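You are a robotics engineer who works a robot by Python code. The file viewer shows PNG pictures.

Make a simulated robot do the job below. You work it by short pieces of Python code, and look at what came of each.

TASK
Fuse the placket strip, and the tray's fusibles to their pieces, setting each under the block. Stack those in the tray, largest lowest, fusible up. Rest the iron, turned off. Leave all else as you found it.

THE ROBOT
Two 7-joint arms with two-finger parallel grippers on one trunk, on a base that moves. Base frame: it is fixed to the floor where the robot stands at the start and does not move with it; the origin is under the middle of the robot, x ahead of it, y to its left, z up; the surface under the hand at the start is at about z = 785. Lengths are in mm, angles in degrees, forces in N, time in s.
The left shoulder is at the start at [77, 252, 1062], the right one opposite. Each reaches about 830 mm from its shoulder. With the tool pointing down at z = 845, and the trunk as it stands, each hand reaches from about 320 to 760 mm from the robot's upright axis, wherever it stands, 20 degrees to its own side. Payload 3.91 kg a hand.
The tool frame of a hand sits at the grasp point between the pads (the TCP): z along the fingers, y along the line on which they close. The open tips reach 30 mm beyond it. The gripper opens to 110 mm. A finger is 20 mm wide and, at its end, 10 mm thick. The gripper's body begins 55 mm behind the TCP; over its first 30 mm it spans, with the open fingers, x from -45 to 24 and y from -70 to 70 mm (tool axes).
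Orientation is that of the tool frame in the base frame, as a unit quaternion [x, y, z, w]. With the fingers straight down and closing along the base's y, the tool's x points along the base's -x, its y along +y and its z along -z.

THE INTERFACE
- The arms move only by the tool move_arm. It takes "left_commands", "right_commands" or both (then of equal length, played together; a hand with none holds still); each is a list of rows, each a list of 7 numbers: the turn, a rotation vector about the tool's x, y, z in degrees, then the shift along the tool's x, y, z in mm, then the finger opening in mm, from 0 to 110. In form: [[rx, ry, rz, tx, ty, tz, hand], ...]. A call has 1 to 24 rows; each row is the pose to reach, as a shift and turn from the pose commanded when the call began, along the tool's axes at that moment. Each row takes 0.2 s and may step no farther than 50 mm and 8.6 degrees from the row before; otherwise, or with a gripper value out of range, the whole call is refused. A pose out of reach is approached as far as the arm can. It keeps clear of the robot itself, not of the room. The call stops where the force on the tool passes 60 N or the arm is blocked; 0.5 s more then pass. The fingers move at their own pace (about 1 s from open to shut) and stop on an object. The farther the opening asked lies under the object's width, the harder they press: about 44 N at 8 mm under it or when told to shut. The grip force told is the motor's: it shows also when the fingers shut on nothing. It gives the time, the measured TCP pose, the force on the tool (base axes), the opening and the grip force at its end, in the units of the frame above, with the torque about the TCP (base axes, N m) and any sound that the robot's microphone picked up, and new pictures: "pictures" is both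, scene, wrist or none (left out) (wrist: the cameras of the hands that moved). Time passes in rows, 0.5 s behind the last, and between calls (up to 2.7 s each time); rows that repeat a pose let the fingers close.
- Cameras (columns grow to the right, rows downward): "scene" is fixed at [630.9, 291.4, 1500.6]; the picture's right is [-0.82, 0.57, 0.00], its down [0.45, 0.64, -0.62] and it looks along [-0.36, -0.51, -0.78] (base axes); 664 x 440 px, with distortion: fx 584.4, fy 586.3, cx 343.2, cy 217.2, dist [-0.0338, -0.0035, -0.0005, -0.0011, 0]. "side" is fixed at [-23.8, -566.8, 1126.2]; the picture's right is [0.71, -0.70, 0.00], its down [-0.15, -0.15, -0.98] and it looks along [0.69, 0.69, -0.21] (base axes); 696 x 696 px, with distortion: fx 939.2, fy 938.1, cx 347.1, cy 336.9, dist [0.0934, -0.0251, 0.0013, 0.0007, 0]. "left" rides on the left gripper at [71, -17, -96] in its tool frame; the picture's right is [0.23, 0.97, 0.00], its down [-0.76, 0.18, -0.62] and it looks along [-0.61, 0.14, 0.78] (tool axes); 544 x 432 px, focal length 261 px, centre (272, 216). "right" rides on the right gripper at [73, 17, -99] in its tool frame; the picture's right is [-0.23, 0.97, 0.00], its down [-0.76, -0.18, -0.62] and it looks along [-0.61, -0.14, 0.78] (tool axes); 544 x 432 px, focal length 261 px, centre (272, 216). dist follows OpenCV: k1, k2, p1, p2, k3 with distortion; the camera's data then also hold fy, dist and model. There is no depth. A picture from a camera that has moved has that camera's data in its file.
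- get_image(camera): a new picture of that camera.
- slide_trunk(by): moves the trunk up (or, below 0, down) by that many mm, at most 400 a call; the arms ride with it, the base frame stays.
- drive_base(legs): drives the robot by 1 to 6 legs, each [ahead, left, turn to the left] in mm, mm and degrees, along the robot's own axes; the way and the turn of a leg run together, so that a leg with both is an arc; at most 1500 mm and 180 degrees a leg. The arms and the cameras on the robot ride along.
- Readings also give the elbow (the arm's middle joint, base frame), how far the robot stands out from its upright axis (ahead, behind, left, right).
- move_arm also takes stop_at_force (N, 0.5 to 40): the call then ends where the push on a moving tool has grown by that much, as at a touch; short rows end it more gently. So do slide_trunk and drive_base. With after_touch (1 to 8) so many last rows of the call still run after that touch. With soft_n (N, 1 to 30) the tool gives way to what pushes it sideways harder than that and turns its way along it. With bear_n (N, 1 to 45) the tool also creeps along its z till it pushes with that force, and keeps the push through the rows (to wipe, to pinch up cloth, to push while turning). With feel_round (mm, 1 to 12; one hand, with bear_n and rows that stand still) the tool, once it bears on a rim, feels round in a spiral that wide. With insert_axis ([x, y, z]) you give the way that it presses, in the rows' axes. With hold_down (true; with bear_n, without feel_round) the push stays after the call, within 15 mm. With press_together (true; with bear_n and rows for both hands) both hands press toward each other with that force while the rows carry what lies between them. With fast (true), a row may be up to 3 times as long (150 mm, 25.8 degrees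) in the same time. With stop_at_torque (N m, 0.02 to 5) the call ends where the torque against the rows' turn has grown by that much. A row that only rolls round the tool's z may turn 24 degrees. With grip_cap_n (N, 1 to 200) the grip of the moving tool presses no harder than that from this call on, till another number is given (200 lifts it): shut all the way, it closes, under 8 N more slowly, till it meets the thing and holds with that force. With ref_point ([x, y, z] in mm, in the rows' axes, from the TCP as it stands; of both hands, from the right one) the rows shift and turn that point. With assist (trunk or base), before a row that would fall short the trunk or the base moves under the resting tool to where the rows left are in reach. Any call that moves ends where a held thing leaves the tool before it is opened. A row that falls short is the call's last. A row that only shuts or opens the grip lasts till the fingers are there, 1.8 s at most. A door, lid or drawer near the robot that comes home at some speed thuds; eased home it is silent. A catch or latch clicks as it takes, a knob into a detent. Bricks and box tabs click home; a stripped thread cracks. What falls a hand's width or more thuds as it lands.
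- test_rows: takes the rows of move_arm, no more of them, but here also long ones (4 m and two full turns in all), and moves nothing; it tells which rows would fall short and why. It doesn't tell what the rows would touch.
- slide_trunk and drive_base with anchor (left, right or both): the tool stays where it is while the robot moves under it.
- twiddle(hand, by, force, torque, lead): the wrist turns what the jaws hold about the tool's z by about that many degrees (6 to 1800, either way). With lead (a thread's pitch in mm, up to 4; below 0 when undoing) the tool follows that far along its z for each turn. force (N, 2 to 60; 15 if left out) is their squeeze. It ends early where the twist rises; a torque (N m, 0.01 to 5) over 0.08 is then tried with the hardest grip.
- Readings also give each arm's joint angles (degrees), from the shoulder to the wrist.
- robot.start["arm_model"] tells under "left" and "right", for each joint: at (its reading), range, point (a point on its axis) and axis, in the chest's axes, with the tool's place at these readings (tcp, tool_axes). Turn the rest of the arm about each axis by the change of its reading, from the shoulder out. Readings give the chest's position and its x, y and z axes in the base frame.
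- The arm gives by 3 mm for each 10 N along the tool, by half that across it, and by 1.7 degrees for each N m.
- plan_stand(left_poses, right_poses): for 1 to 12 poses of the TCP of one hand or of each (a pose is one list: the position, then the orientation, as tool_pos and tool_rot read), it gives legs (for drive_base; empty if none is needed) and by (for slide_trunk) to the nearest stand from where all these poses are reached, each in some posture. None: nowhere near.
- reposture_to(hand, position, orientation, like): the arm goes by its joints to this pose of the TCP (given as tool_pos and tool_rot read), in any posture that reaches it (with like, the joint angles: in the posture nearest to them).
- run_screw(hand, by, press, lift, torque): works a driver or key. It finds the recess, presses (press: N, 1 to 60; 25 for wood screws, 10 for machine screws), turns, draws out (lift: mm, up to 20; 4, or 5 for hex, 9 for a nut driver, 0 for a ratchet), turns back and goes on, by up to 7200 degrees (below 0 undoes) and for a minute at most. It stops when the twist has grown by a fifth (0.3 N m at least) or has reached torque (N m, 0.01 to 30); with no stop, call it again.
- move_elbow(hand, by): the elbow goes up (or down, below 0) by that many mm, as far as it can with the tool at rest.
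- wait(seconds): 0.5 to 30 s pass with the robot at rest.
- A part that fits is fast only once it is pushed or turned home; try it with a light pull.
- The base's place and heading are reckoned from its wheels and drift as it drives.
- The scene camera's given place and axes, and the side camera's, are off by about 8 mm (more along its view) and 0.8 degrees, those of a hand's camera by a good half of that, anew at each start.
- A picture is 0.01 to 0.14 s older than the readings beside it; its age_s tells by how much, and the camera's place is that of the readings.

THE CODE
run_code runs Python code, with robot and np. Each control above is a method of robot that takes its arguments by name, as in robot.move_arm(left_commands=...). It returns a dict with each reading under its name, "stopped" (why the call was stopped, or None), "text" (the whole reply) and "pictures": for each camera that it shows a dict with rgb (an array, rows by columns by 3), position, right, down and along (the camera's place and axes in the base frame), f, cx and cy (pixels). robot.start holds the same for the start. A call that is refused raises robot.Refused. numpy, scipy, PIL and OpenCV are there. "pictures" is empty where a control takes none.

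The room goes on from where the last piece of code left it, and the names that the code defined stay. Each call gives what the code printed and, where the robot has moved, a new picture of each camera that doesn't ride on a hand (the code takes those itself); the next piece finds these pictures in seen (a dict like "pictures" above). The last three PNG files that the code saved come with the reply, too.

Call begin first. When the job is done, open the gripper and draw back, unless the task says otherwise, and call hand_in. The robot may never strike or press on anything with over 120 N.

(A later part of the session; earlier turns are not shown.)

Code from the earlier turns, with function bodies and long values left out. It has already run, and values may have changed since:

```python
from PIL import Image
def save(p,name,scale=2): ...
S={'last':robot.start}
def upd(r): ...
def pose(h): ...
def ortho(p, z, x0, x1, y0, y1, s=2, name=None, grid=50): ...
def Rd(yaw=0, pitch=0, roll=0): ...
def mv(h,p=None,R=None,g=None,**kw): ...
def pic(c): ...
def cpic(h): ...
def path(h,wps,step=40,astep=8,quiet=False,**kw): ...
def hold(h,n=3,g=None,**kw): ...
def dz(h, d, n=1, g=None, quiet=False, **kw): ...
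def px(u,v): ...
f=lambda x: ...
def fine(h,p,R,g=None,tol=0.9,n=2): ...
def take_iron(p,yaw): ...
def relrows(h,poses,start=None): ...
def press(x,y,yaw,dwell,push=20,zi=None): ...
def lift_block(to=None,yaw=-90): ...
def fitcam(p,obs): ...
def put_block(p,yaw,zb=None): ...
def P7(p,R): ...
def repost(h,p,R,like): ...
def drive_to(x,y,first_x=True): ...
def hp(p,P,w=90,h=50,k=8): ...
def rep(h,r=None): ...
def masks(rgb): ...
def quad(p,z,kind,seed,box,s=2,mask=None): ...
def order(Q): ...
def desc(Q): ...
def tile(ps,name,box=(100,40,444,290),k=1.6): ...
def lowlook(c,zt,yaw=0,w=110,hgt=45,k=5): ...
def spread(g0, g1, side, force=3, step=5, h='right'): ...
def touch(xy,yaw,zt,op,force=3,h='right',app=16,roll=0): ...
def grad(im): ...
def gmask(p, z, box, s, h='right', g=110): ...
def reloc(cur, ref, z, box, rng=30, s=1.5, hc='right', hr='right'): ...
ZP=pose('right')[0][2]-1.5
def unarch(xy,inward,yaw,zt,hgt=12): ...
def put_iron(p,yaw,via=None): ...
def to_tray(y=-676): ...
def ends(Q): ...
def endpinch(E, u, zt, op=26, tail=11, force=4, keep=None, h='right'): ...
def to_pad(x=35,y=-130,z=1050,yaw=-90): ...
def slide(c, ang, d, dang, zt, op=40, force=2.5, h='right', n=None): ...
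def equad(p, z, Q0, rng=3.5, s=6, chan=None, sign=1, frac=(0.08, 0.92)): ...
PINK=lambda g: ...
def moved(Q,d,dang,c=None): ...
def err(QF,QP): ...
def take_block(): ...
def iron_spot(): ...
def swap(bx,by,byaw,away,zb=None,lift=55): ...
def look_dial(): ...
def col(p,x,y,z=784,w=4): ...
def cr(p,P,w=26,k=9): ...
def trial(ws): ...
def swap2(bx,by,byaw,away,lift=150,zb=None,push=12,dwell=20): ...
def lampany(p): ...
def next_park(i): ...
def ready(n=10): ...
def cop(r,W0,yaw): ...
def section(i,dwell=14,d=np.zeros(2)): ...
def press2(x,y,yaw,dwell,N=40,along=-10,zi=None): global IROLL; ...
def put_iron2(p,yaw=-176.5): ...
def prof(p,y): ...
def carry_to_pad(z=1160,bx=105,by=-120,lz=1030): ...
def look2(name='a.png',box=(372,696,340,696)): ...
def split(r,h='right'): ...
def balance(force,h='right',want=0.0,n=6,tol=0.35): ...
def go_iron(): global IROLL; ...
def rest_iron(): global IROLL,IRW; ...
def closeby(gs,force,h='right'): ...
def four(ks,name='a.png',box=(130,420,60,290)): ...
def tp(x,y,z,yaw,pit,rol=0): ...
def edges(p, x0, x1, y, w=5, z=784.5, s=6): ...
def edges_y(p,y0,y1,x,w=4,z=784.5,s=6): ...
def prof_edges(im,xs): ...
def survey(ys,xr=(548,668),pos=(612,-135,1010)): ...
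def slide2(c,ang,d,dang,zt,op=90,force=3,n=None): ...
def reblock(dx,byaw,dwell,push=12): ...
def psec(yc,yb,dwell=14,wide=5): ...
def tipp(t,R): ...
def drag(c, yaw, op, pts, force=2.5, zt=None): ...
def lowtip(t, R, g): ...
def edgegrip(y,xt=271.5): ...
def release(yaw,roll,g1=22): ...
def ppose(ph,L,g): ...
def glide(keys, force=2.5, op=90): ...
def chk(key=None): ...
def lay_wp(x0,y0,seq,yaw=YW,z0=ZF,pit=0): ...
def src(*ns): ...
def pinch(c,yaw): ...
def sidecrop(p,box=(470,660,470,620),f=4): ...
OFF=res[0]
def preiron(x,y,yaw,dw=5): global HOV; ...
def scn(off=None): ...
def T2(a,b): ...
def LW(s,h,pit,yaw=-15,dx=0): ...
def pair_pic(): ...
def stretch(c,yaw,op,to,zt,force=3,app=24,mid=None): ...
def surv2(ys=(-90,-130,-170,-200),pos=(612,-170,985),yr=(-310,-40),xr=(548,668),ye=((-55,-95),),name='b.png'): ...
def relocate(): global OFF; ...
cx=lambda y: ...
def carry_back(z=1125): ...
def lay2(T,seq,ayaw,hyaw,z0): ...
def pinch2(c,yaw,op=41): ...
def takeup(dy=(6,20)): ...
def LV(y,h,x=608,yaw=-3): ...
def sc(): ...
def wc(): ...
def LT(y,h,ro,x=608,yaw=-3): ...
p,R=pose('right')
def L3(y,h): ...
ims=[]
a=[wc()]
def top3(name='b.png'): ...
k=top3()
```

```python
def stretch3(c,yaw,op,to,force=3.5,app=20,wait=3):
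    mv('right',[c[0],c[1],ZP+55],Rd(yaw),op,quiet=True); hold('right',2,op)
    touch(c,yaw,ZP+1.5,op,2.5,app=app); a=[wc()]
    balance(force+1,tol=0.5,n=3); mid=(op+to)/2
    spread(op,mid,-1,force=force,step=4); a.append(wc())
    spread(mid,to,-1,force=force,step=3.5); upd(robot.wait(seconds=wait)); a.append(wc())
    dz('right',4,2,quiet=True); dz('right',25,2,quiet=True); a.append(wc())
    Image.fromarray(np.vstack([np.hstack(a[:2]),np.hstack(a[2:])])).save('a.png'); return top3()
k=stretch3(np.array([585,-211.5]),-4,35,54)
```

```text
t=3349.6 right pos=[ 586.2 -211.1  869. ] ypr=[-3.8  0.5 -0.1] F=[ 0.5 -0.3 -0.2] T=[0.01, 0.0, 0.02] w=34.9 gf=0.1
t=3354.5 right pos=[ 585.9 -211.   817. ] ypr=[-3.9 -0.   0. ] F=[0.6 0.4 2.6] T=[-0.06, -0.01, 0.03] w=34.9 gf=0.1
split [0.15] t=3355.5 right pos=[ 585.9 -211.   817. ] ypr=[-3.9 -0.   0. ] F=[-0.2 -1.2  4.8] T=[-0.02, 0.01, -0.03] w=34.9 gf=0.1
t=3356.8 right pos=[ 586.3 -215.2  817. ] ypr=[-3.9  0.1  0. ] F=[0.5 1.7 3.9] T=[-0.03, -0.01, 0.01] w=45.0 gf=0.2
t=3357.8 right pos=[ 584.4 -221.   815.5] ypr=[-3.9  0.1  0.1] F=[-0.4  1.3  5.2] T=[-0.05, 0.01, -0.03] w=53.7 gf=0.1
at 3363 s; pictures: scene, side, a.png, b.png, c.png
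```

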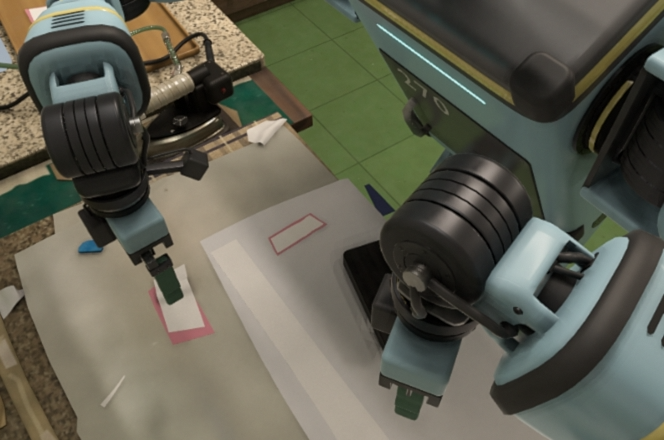

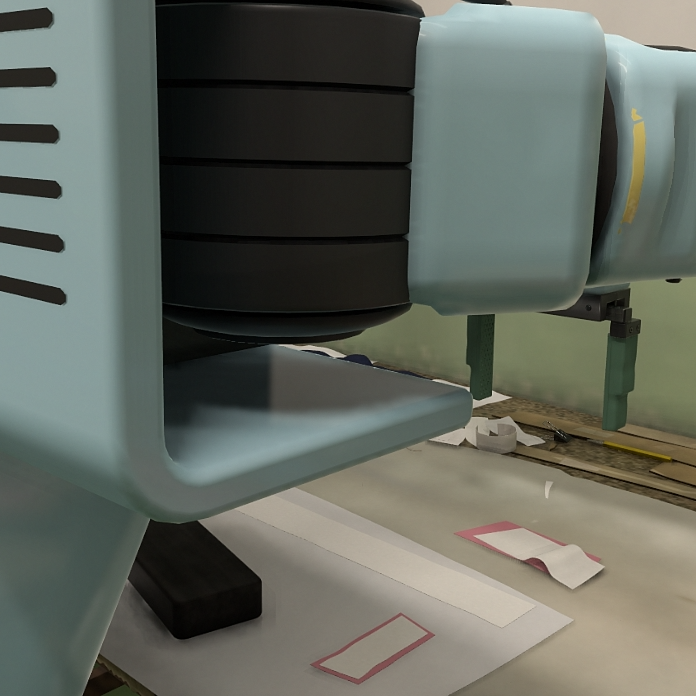

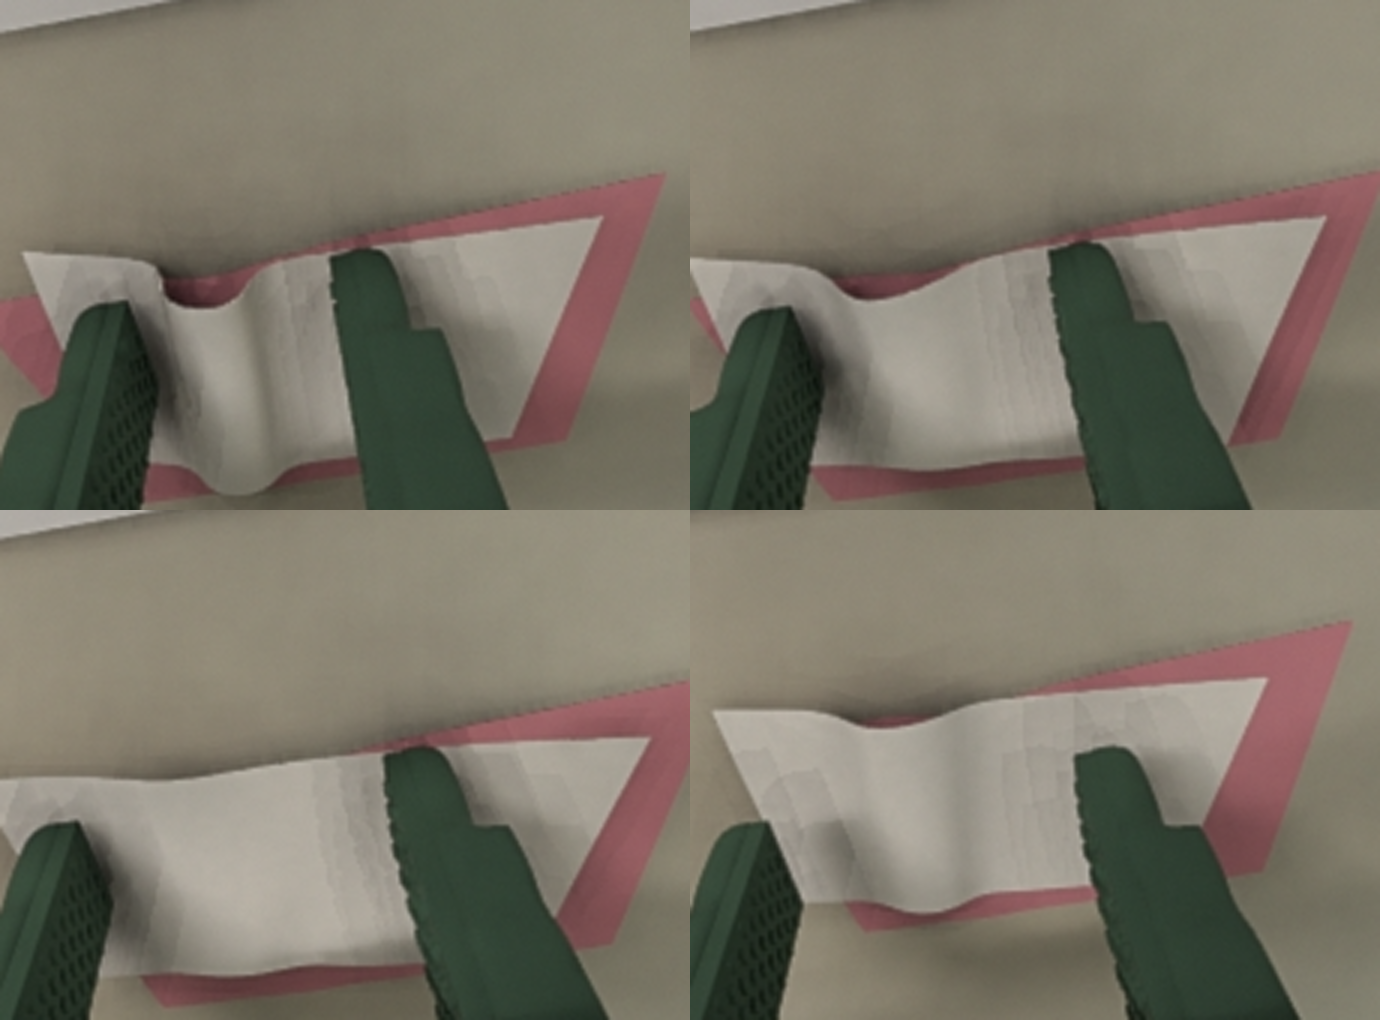

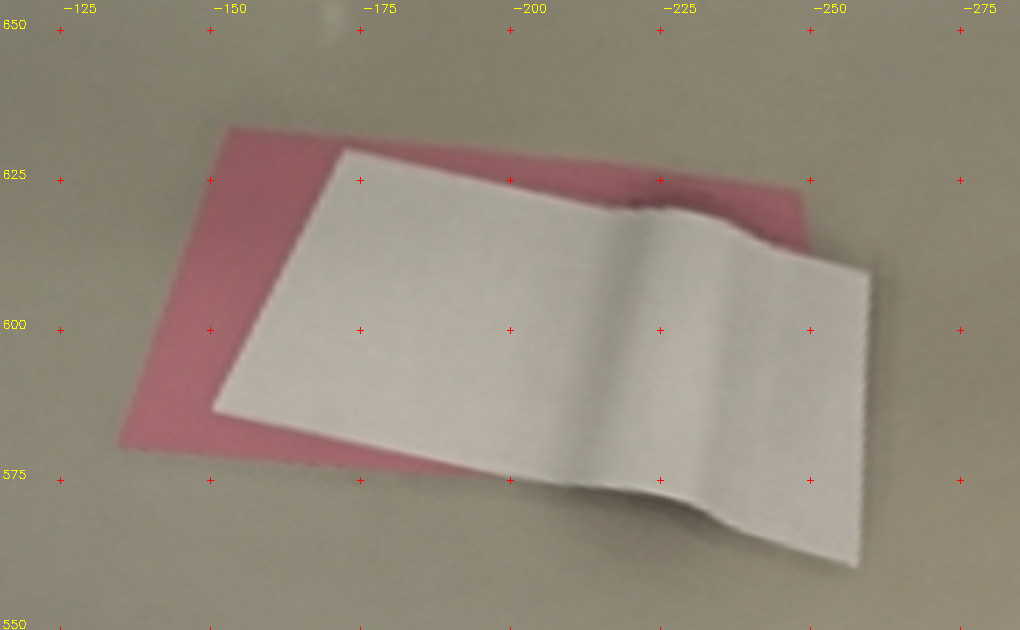

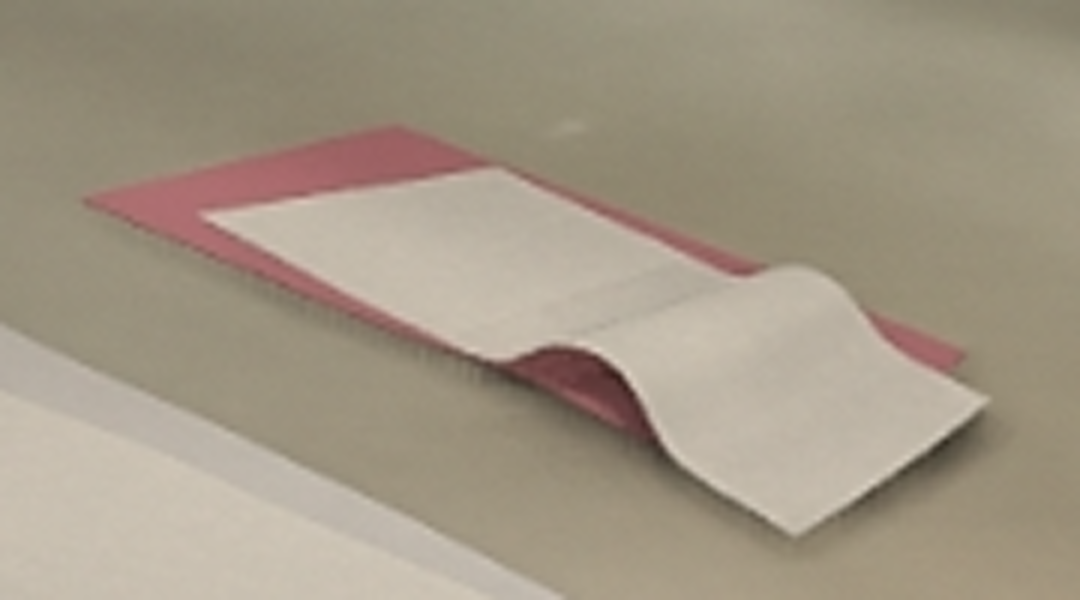

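```python
slide2((602.4,-187.9),77.7,(2.0,15.0),7.0,ZP+1.5,op=22,n=14)
k=top3()
for y in (-165,-180,-195): 
    e=edges(k,560,650,y); print(y,e,round(e[0]-e[1],1),round(e[2]-e[3],1))
print(edges_y(k,-270,-120,603))
```

```text
t=3368.7 right pos=[ 604.  -187.4  817.6] ypr=[-12.3   0.1  -0.1] F=[-0.4 -1.1  4.1] T=[0.0, 0.0, -0.03] w=22.0 gf=0.1
split [0.42] t=3369.7 right pos=[ 604.  -187.4  817.6] ypr=[-12.3   0.1  -0.1] F=[-0.3 -1.4  3.7] T=[-0.01, 0.04, -0.01] w=22.0 gf=0.0
t=3373.0 right pos=[ 605.4 -172.6  816.3] ypr=[-5.6  0.1  0.3] F=[ 0.4 -0.1  3.5] T=[-0.03, -0.02, -0.02] w=22.0 gf=0.0
-165 [633.  629.  581.5 577.8] 4.0 3.7
-180 [631.7 627.5 579.8 576.7] 4.2 3.1
-195 [630.3 626.  578.8 576. ] 4.3 2.8
[-141.7 -144.2 -244.8 -250.8]
at 3376 s; pictures: scene, side, b.png, c.png
```

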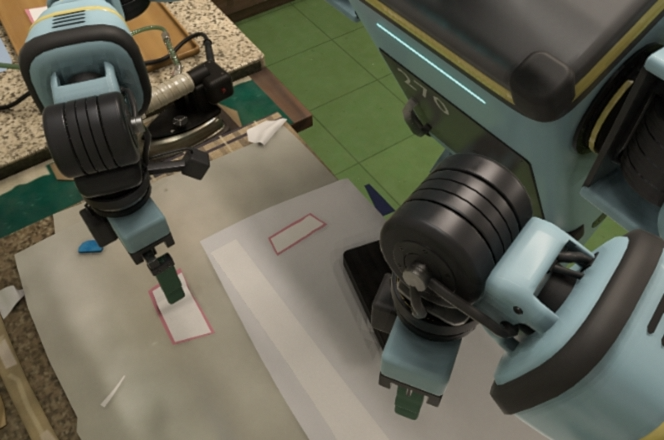

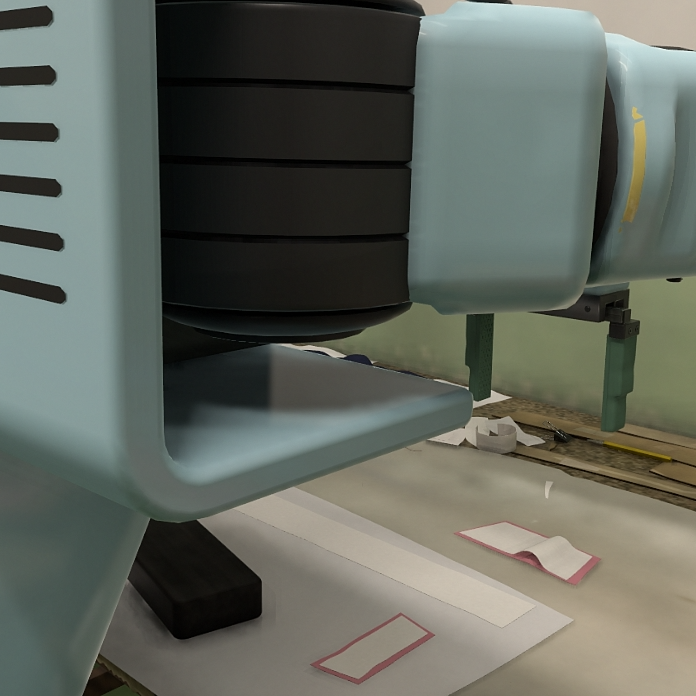

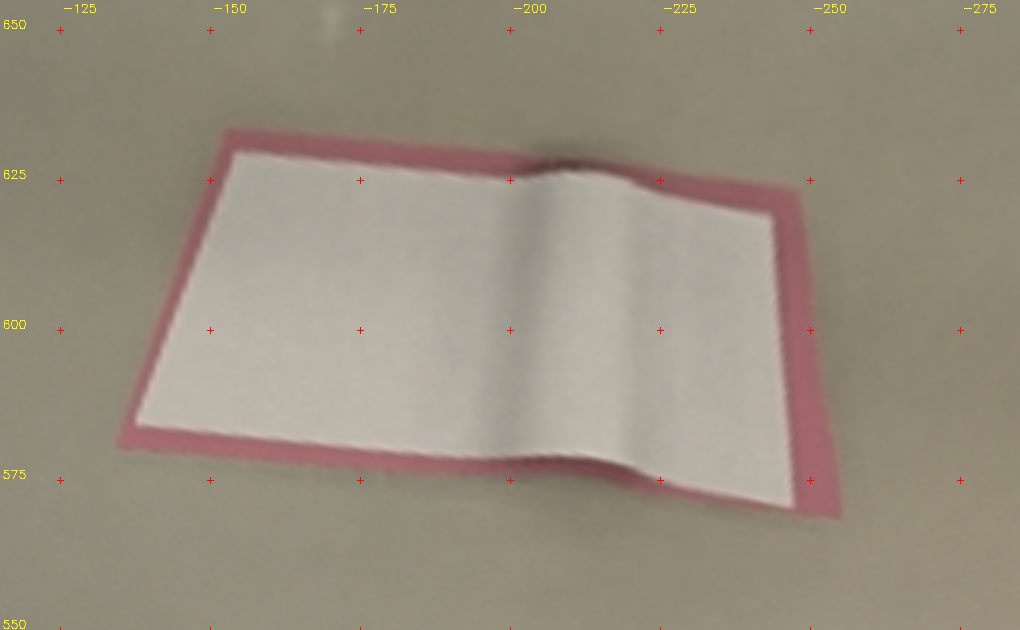

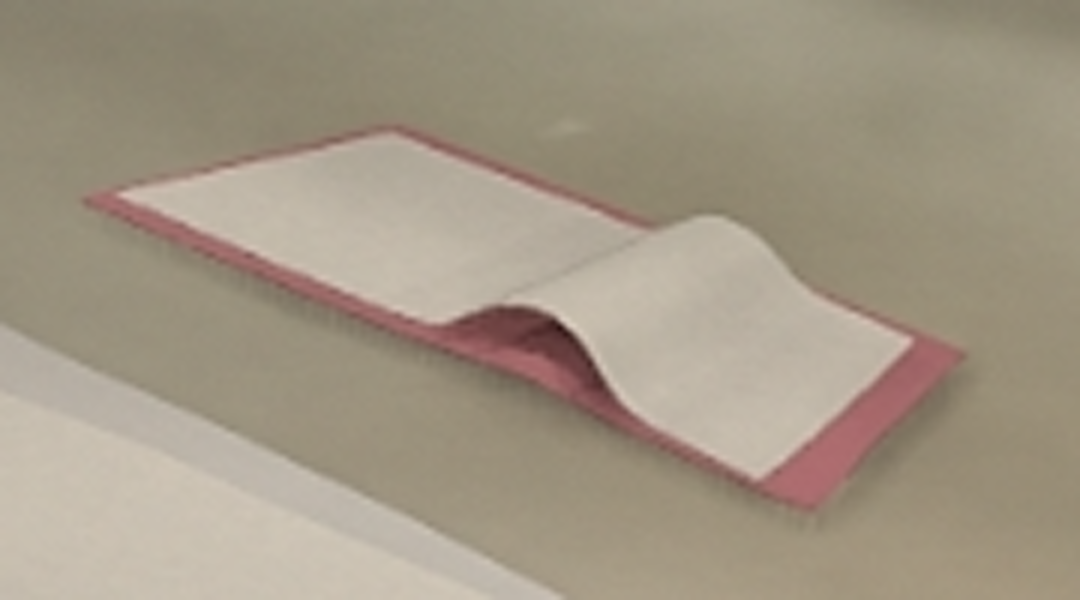

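```python
slide2((604.4,-172.9),84.6,(0.8,0.0),1.1,ZP+1.5,op=22,n=4)
k=top3('a.png')
for y in (-165,-180,-195,-235): 
    e=edges(k,560,650,y); print(y,e,round(e[0]-e[1],1),round(e[2]-e[3],1))
print(edges_y(k,-270,-120,603))
```

```text
t=3381.2 right pos=[ 604.9 -171.2  817.4] ypr=[-5.5  0.3  0. ] F=[ 0.  -0.9  3.5] T=[0.0, 0.03, 0.02] w=22.4 gf=0.0
split [-0.65, 0.49] t=3383.2 right pos=[ 605.1 -171.   817.4] ypr=[-5.4  0.  -0.2] F=[-0.4 -0.5  4.8] T=[0.02, -0.02, -0.01] w=22.4 gf=0.0
t=3384.4 right pos=[ 605.4 -170.9  817.5] ypr=[-4.5 -0.2 -0.7] F=[ 0.8 -0.3  3.5] T=[0.03, 0.01, 0.01] w=22.4 gf=0.0
-165 [633.  629.  581.3 577.7] 4.0 3.6
-180 [631.7 627.5 579.8 576.5] 4.2 3.3
-195 [630.3 626.2 579.  575.7] 4.1 3.3
-235 [625.5 621.5 573.3 571. ] 4.0 2.3
[-142.  -144.8 -245.3 -251.7]
at 3387 s; pictures: scene, side, a.png, c.png
```

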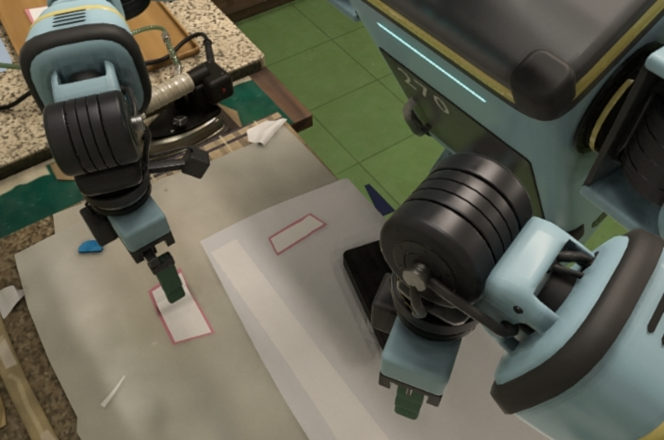

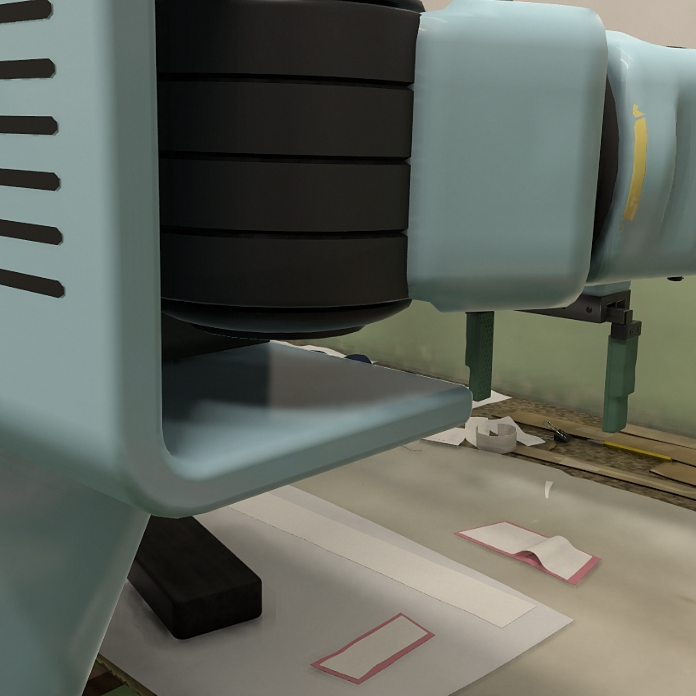

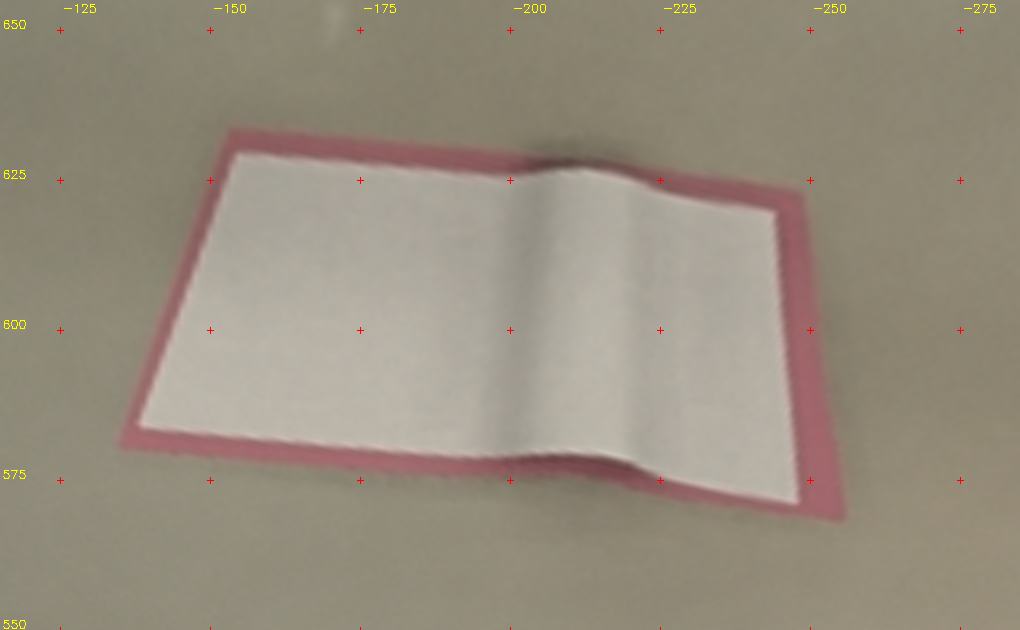

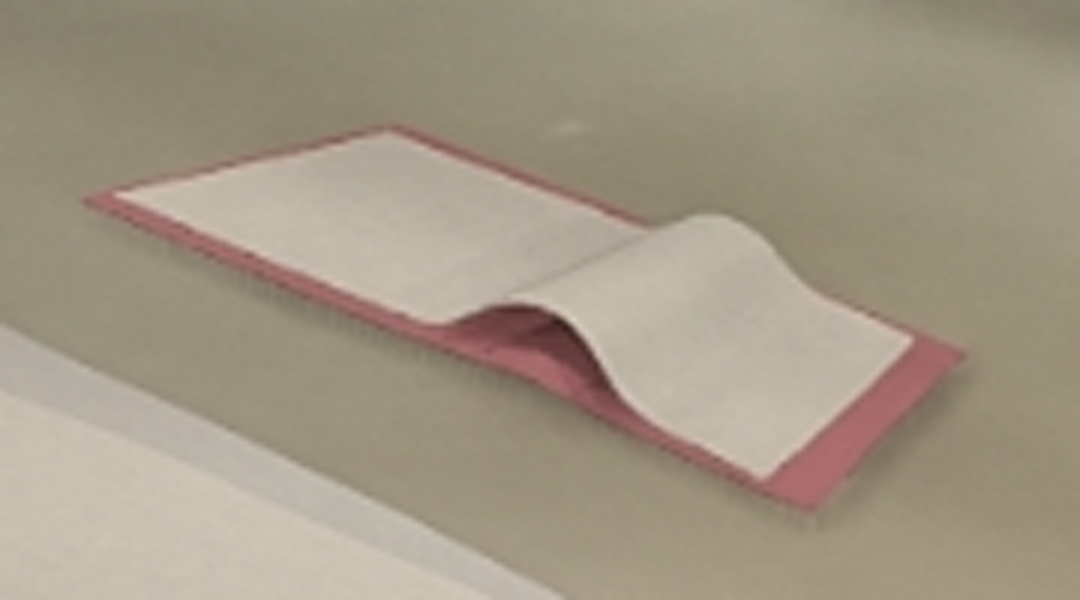

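```python
mv('right',[560,-260,990],Rd(-45),58,quiet=True)
drive_to(28,-115); k=relocate()
ok=take_block(); print(ok,S['zb']); assert ok
mv('left',[400,130,890],Rd(-92),quiet=True)
drive_to(106,-112); k=relocate()
k=top3('a.png')
for y in (-165,-180,-195,-235): 
    e=edges(k,560,650,y); print(y,e,round(e[0]-e[1],1),round(e[2]-e[3],1))
print(edges_y(k,-270,-120,603))
```

```text
base [30.3, -113.0, -0.4] None
OFF (array([  8. , -25.3]), 0.4078257083892822)
block {'c': array([366.6, -31.4]), 'ang': 73.15, 'L': 161.1, 'l': 160.3, 'W': 64.3}
t=3398.1 left pos=[367.6 -30.9 819.2] ypr=[-106.5   -0.1    0.2] F=[-0.4  0.4 -0.2] T=[-0.09, -0.08, -0.02] w=65.5 gf=44.1
t=3399.1 left pos=[366.3 -31.2 868.4] ypr=[-106.7   -0.3    0. ] F=[-1.1  0.4 -3.6] T=[0.03, 0.0, -0.02] w=65.5 gf=43.9
True 819.2
base [104.4, -113.5, -0.1] None
OFF (array([  8., -26.]), 0.37200927734375)
-165 [633.8 629.7 581.8 578.3] 4.1 3.5
-180 [632.3 628.3 580.5 577. ] 4.0 3.5
-195 [631.2 627.  579.5 576.3] 4.2 3.2
-235 [626.3 622.5 574.2 571.8] 3.8 2.4
[-143.5 -146.3 -247.2 -253.3]
at 3406 s; pictures: scene, side, a.png, c.png
```

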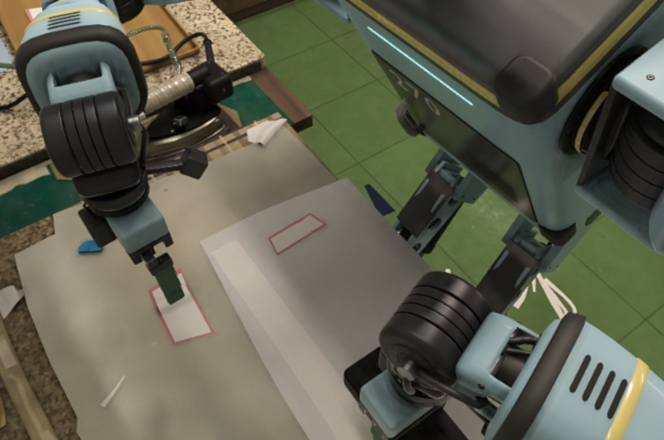

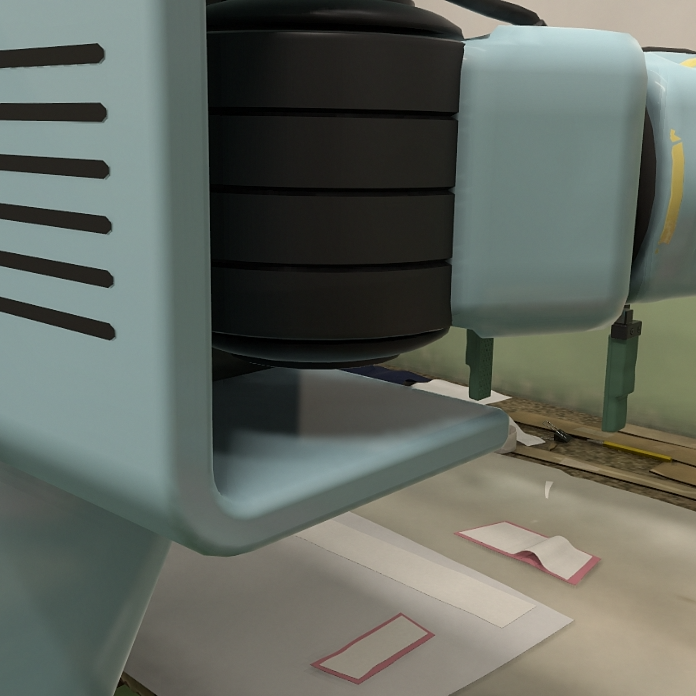

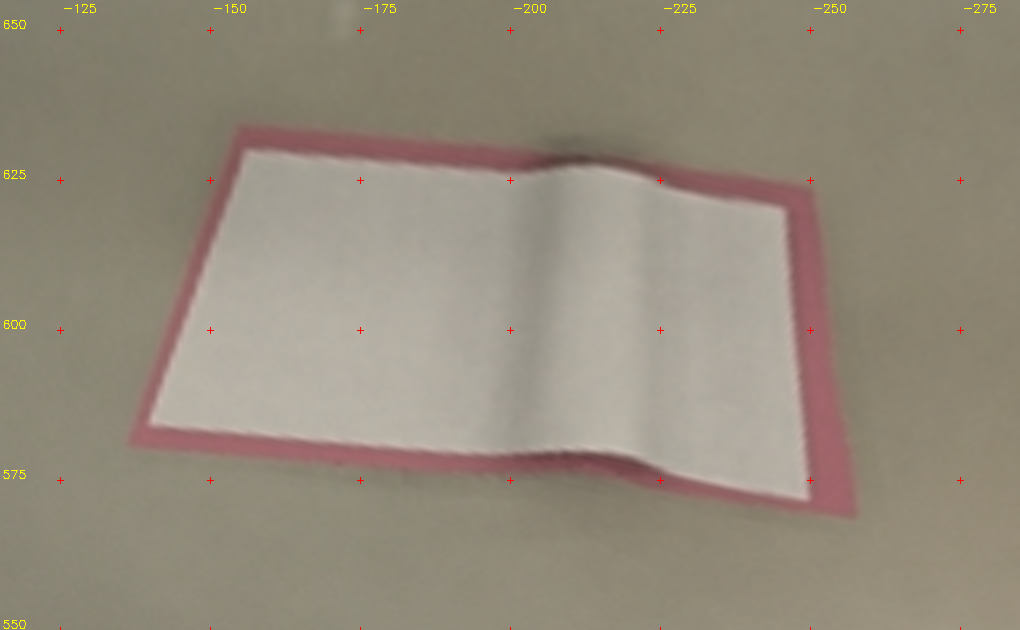

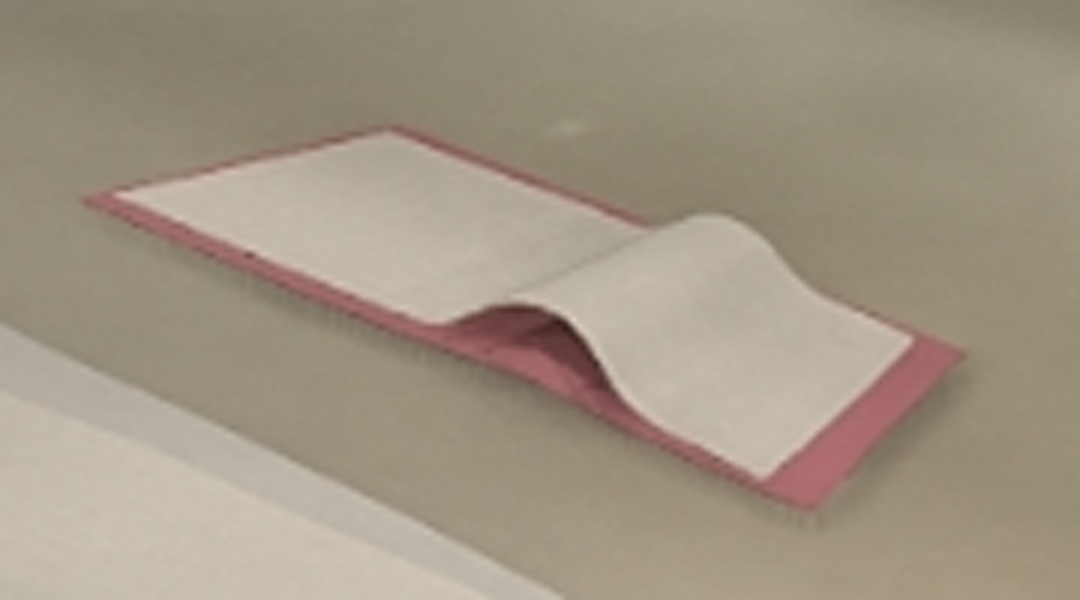

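```python
cx=lambda y: 604.6+(y+180)*0.092
BYAW=-95.3; HOV=14
ok=go_iron(); assert ok
ok=psec(-146,-126,dwell=14,wide=0); print(ok)
mv('left',[cx(-198),-198+278,872],Rd(BYAW),quiet=True)
Image.fromarray(sidecrop(pic('side'),(440,620,500,600),6)).save('c.png'); Image.fromarray(S['pq']['rgb'][380:640,340:696]).resize((1068,780),Image.LANCZOS).save('a.png')
```

```text
t=3416.1 right pos=[ 427.4 -548.2  848.3] ypr=[-176.4    0.1   -0.2] F=[0.3 0.  0. ] T=[0.0, 0.05, 0.0] w=58.2 gf=0.1
t=3417.2 right pos=[ 427.5 -548.3  848.3] ypr=[-176.3   -0.1    0.1] F=[-0.7 -1.4  1.1] T=[0.03, -0.02, -0.01] w=31.4 gf=44.3
t=3419.4 right pos=[ 428.5 -547.6  947.3] ypr=[-176.2   -0.2   -0.1] F=[  0.5   1.3 -21.6] T=[0.03, -0.31, 0.22] w=31.4 gf=43.5
ready at 3424.4
  cop [-30.  -4.] F [ 3.   0.5 28.6] T [-0.2  0.5  0. ] z 898.0
  cop [-26.   2.] F [ 4.2 -1.3 35.5] T [-0.2  0.4 -0. ] z 897.9
  cop [-4.  7.] F [-0.7 -1.5 39.9] T [ 0.1  0.3 -0.1] z 898.0
  end cop [-4.  1.] F [-1.4 -0.1 38. ]
t=3447.6 right pos=[ 622.  -141.5  897.9] ypr=[-170.     0.5   -0. ] F=[-1.5 -0.4 16.6] T=[0.0, 0.07, -0.02] w=31.0 gf=43.8
contact 3433.9
iron off at 3448.0
t=3451.2 left pos=[ 608.8 -125.6  818.8] ypr=[-95.5   0.3   0.3] F=[ 0.4  2.2 10. ] T=[-0.24, 0.06, -0.02] w=65.5 gf=43.6
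t=3471.2 left pos=[ 608.8 -125.5  818.8] ypr=[-95.4   0.3   0.3] F=[ 0.4  2.1 10. ] T=[-0.2, 0.04, 0.01] w=65.5 gf=43.9
True
at 3475 s; pictures: scene, side, c.png, a.png
```

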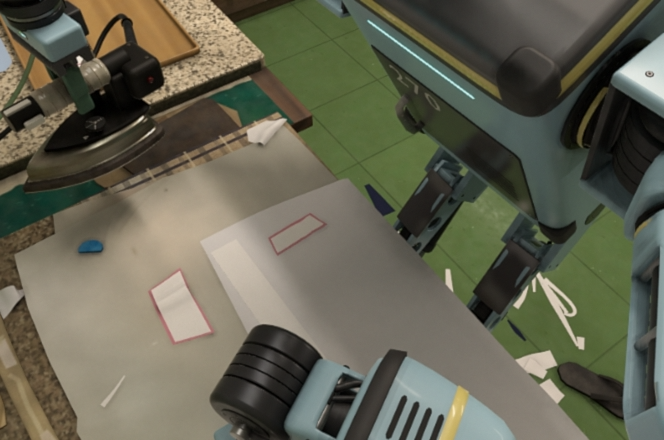

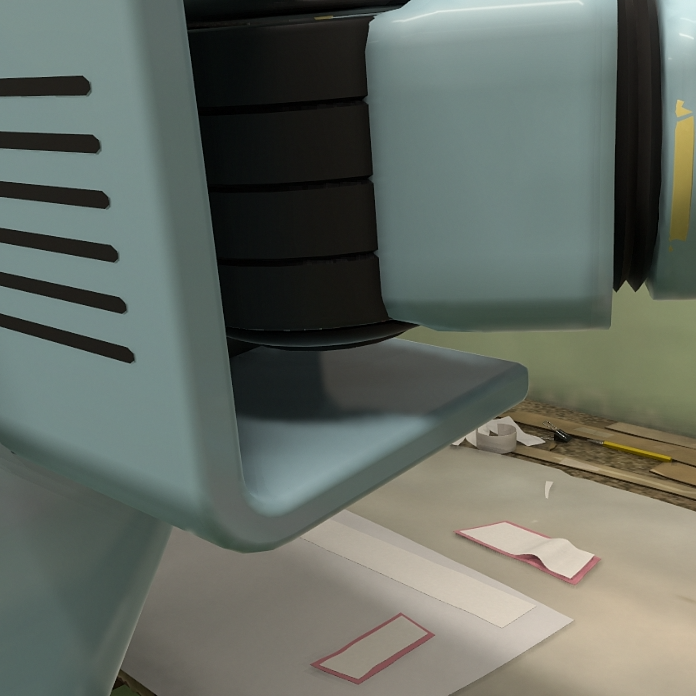

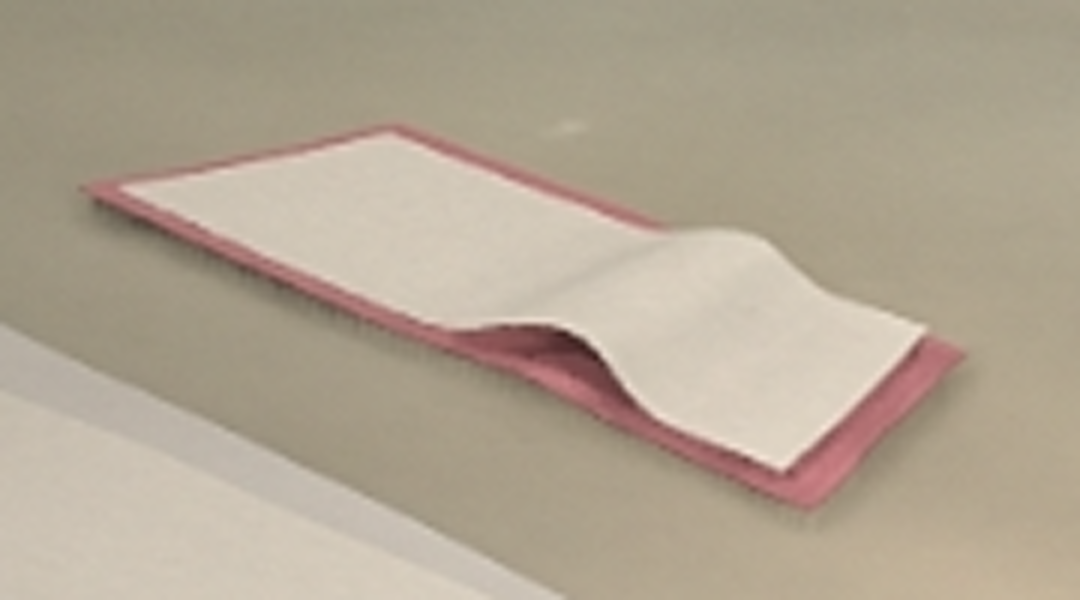

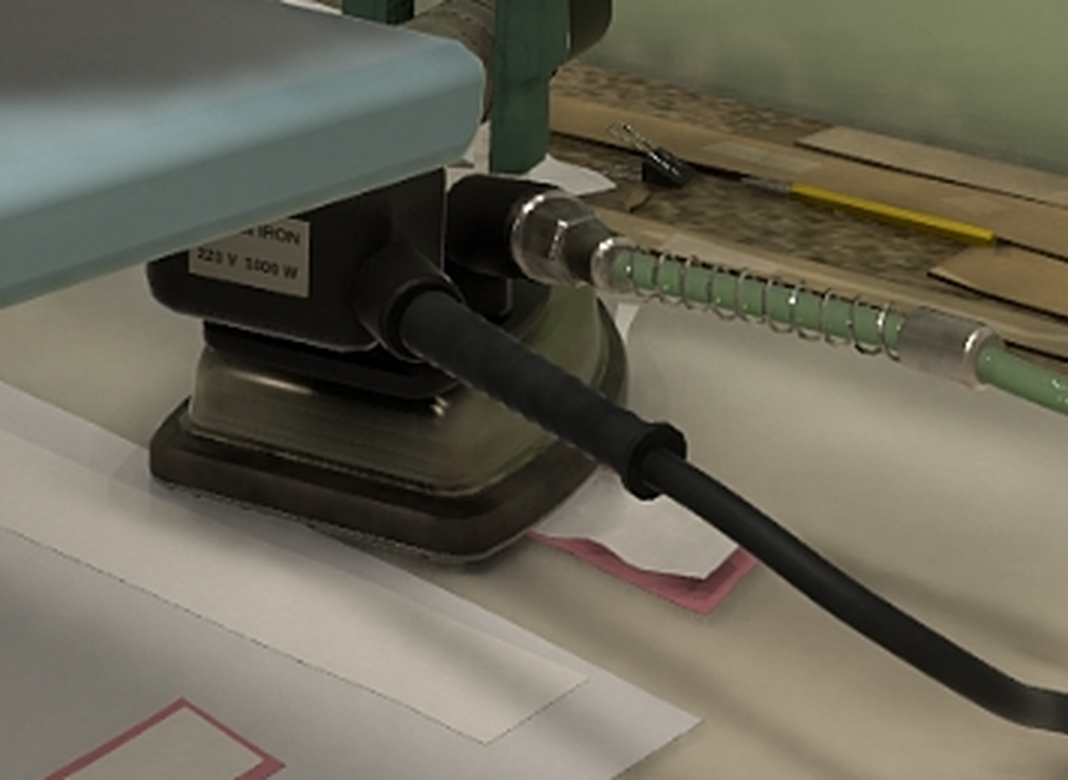

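```python
HOV=18
try: ok=psec(-220,-198,dwell=14,wide=0)
finally: HOV=12
print(ok)
mv('left',[cx(-198),-198+320,872],Rd(BYAW),quiet=True)
rest_iron()
path('right',[([430,-520,1000],Rd(-176.5),58),([500,-400,1010],Rd(-130),58),([560,-280,1010],Rd(-60),90)],quiet=True)
mv('left',[430,130,890],Rd(-92),quiet=True)
k=top3('a.png')
for y in (-165,-180,-195,-215,-235): 
    e=edges(k,560,650,y); print(y,e,round(e[0]-e[1],1),round(e[2]-e[3],1))
print(edges_y(k,-270,-120,603))
```

```text
ready at 3475.0
  cop [-10.  12.] F [-1.3 -3.  30.7] T [-0.   0.5 -0. ] z 897.8
  cop [-12.  13.] F [ 0.8 -3.8 36.3] T [-0.1  0.4 -0.1] z 897.7
  cop [-10.   5.] F [-0.1 -1.2 39.2] T [-0.   0.4 -0.1] z 897.6
  end cop [-7.  1.] F [-0.8 -0.3 37.2]
t=3497.0 right pos=[ 611.3 -217.4  897.7] ypr=[-170.1    0.7   -0.4] F=[-1.6  0.4 16.9] T=[0.0, 0.18, -0.15] w=30.9 gf=44.4
contact 3483.3
iron off at 3497.4
t=3500.7 left pos=[ 602.2 -200.3  819.5] ypr=[-95.4   0.1   0.2] F=[ 0.3 -1.5  9.5] T=[0.09, -0.08, 0.01] w=65.5 gf=43.7
t=3520.8 left pos=[ 602.1 -200.3  819.5] ypr=[-95.4   0.1   0.2] F=[-0.4 -1.8  7.9] T=[0.08, -0.08, 0.01] w=65.5 gf=43.7
True
t=3535.4 right pos=[ 426.4 -548.3  847.9] ypr=[-176.1    0.7   -0.4] F=[ 3.2  0.6 -0.2] T=[-0.22, 0.28, 0.11] w=31.3 gf=44.2
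t=3537.9 right pos=[ 427.6 -549.3  849.4] ypr=[-176.1    0.2   -0.4] F=[ 0.3  0.1 -0.4] T=[0.02, -0.03, 0.02] w=58.1 gf=0.1
[ 418.4 -522.3]
-165 [634.8 630.5 583.  579.5] 4.3 3.5
-180 [633.3 628.8 581.5 578. ] 4.5 3.5
-195 [632.  627.5 580.2 577. ] 4.5 3.2
-215 [630.  625.5 578.3 576.7] 4.5 1.6
-235 [627.3 623.3 576.  572.7] 4.0 3.3
[-142.2 -145.3 -250.8 -253.5]
at 3547 s; pictures: scene, side, a.png, c.png
```

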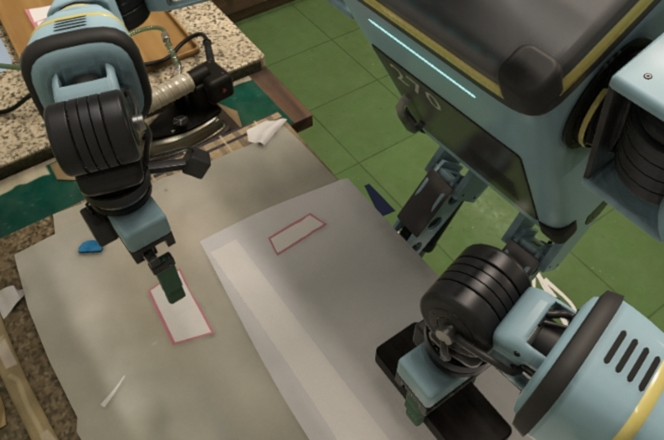

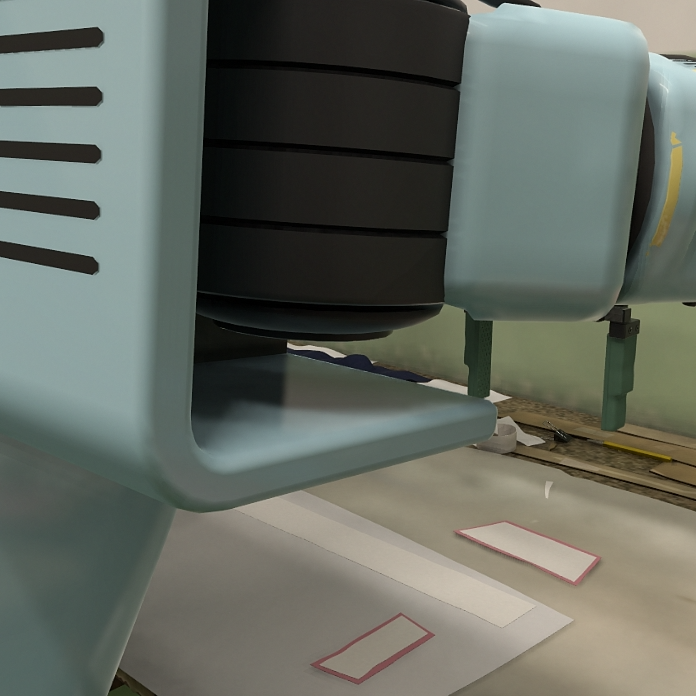

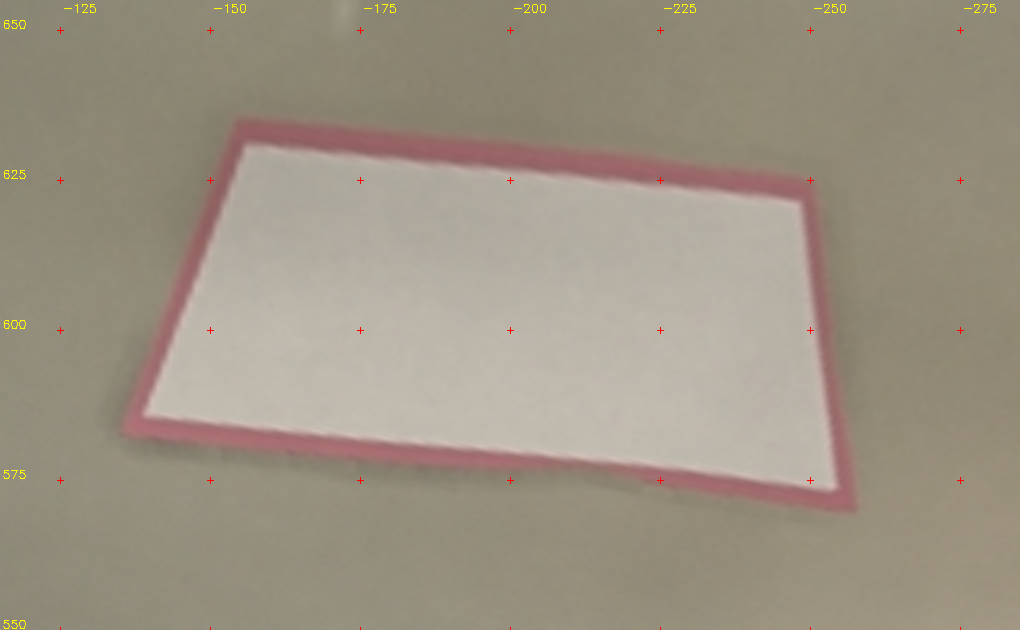

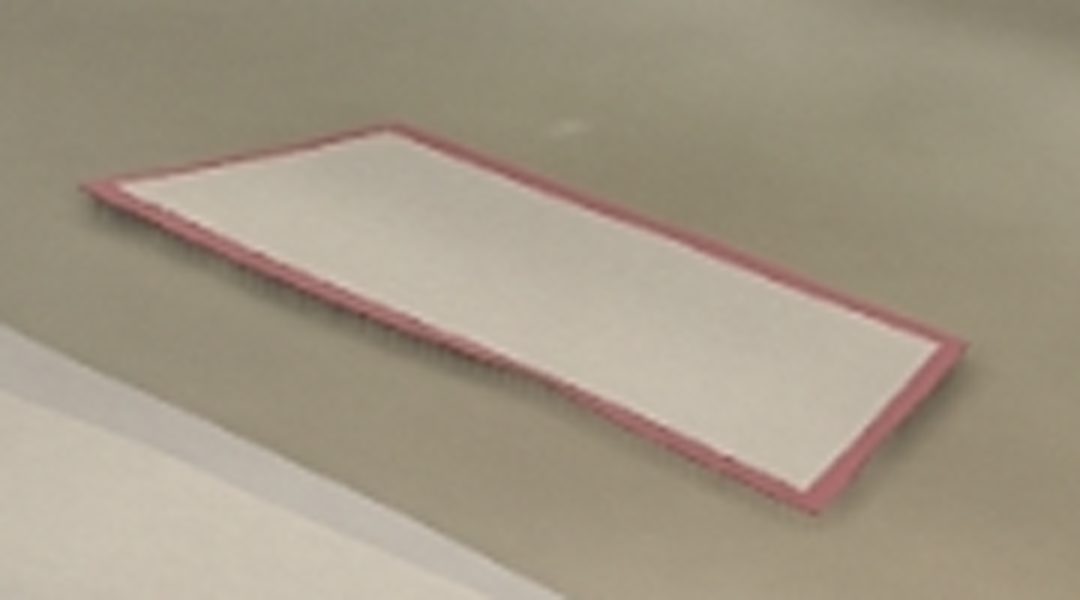

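```python
mv('right',[560,-260,990],Rd(-45),58,quiet=True)
drive_to(32,-142); k=relocate()
put_block(np.array([357,-7.5])+OFF,-106,zb=S['zb']+0.3)
b=S['last']['robot x, y, heading']; mv('left',[b[0]+385,b[1]+255,1010],Rd(-60),100,quiet=True)
mv('right',[580,-220,1000],Rd(0),110,quiet=True); k1=cpic('right'); ortho(k1,784.5,480,700,-420,-100,s=3,name='a.png')
Q=quad(k1,785,'white',(603,-198),(555,660,-290,-110)); print(Q,desc(Q))
```

```text
base [36.0, -139.2, -0.1] None
OFF (array([  9.3, -25.3]), 0.41113409399986267)
t=3556.7 left pos=[367.  -34.1 820. ] ypr=[-105.8    0.1    0.3] F=[-0.7 -0.9  0.4] T=[0.16, -0.07, 0.01] w=65.5 gf=43.4
t=3557.7 left pos=[365.4 -33.7 819.7] ypr=[-105.9    0.1    0.3] F=[ 0.2 -0.7 -0.2] T=[-0.01, 0.0, -0.03] w=91.5 gf=0.0
[[ 586.1 -138.7]
 [ 574.9 -252.5]
 [ 621.  -246.2]
 [ 630.1 -155.5]] {'c': array([ 603. , -198.2], dtype=float32), 'ang': -95.64, 'L': 114.3, 'l': 91.2, 'W': 45.3}
at 3563 s; pictures: scene, side, a.png
```

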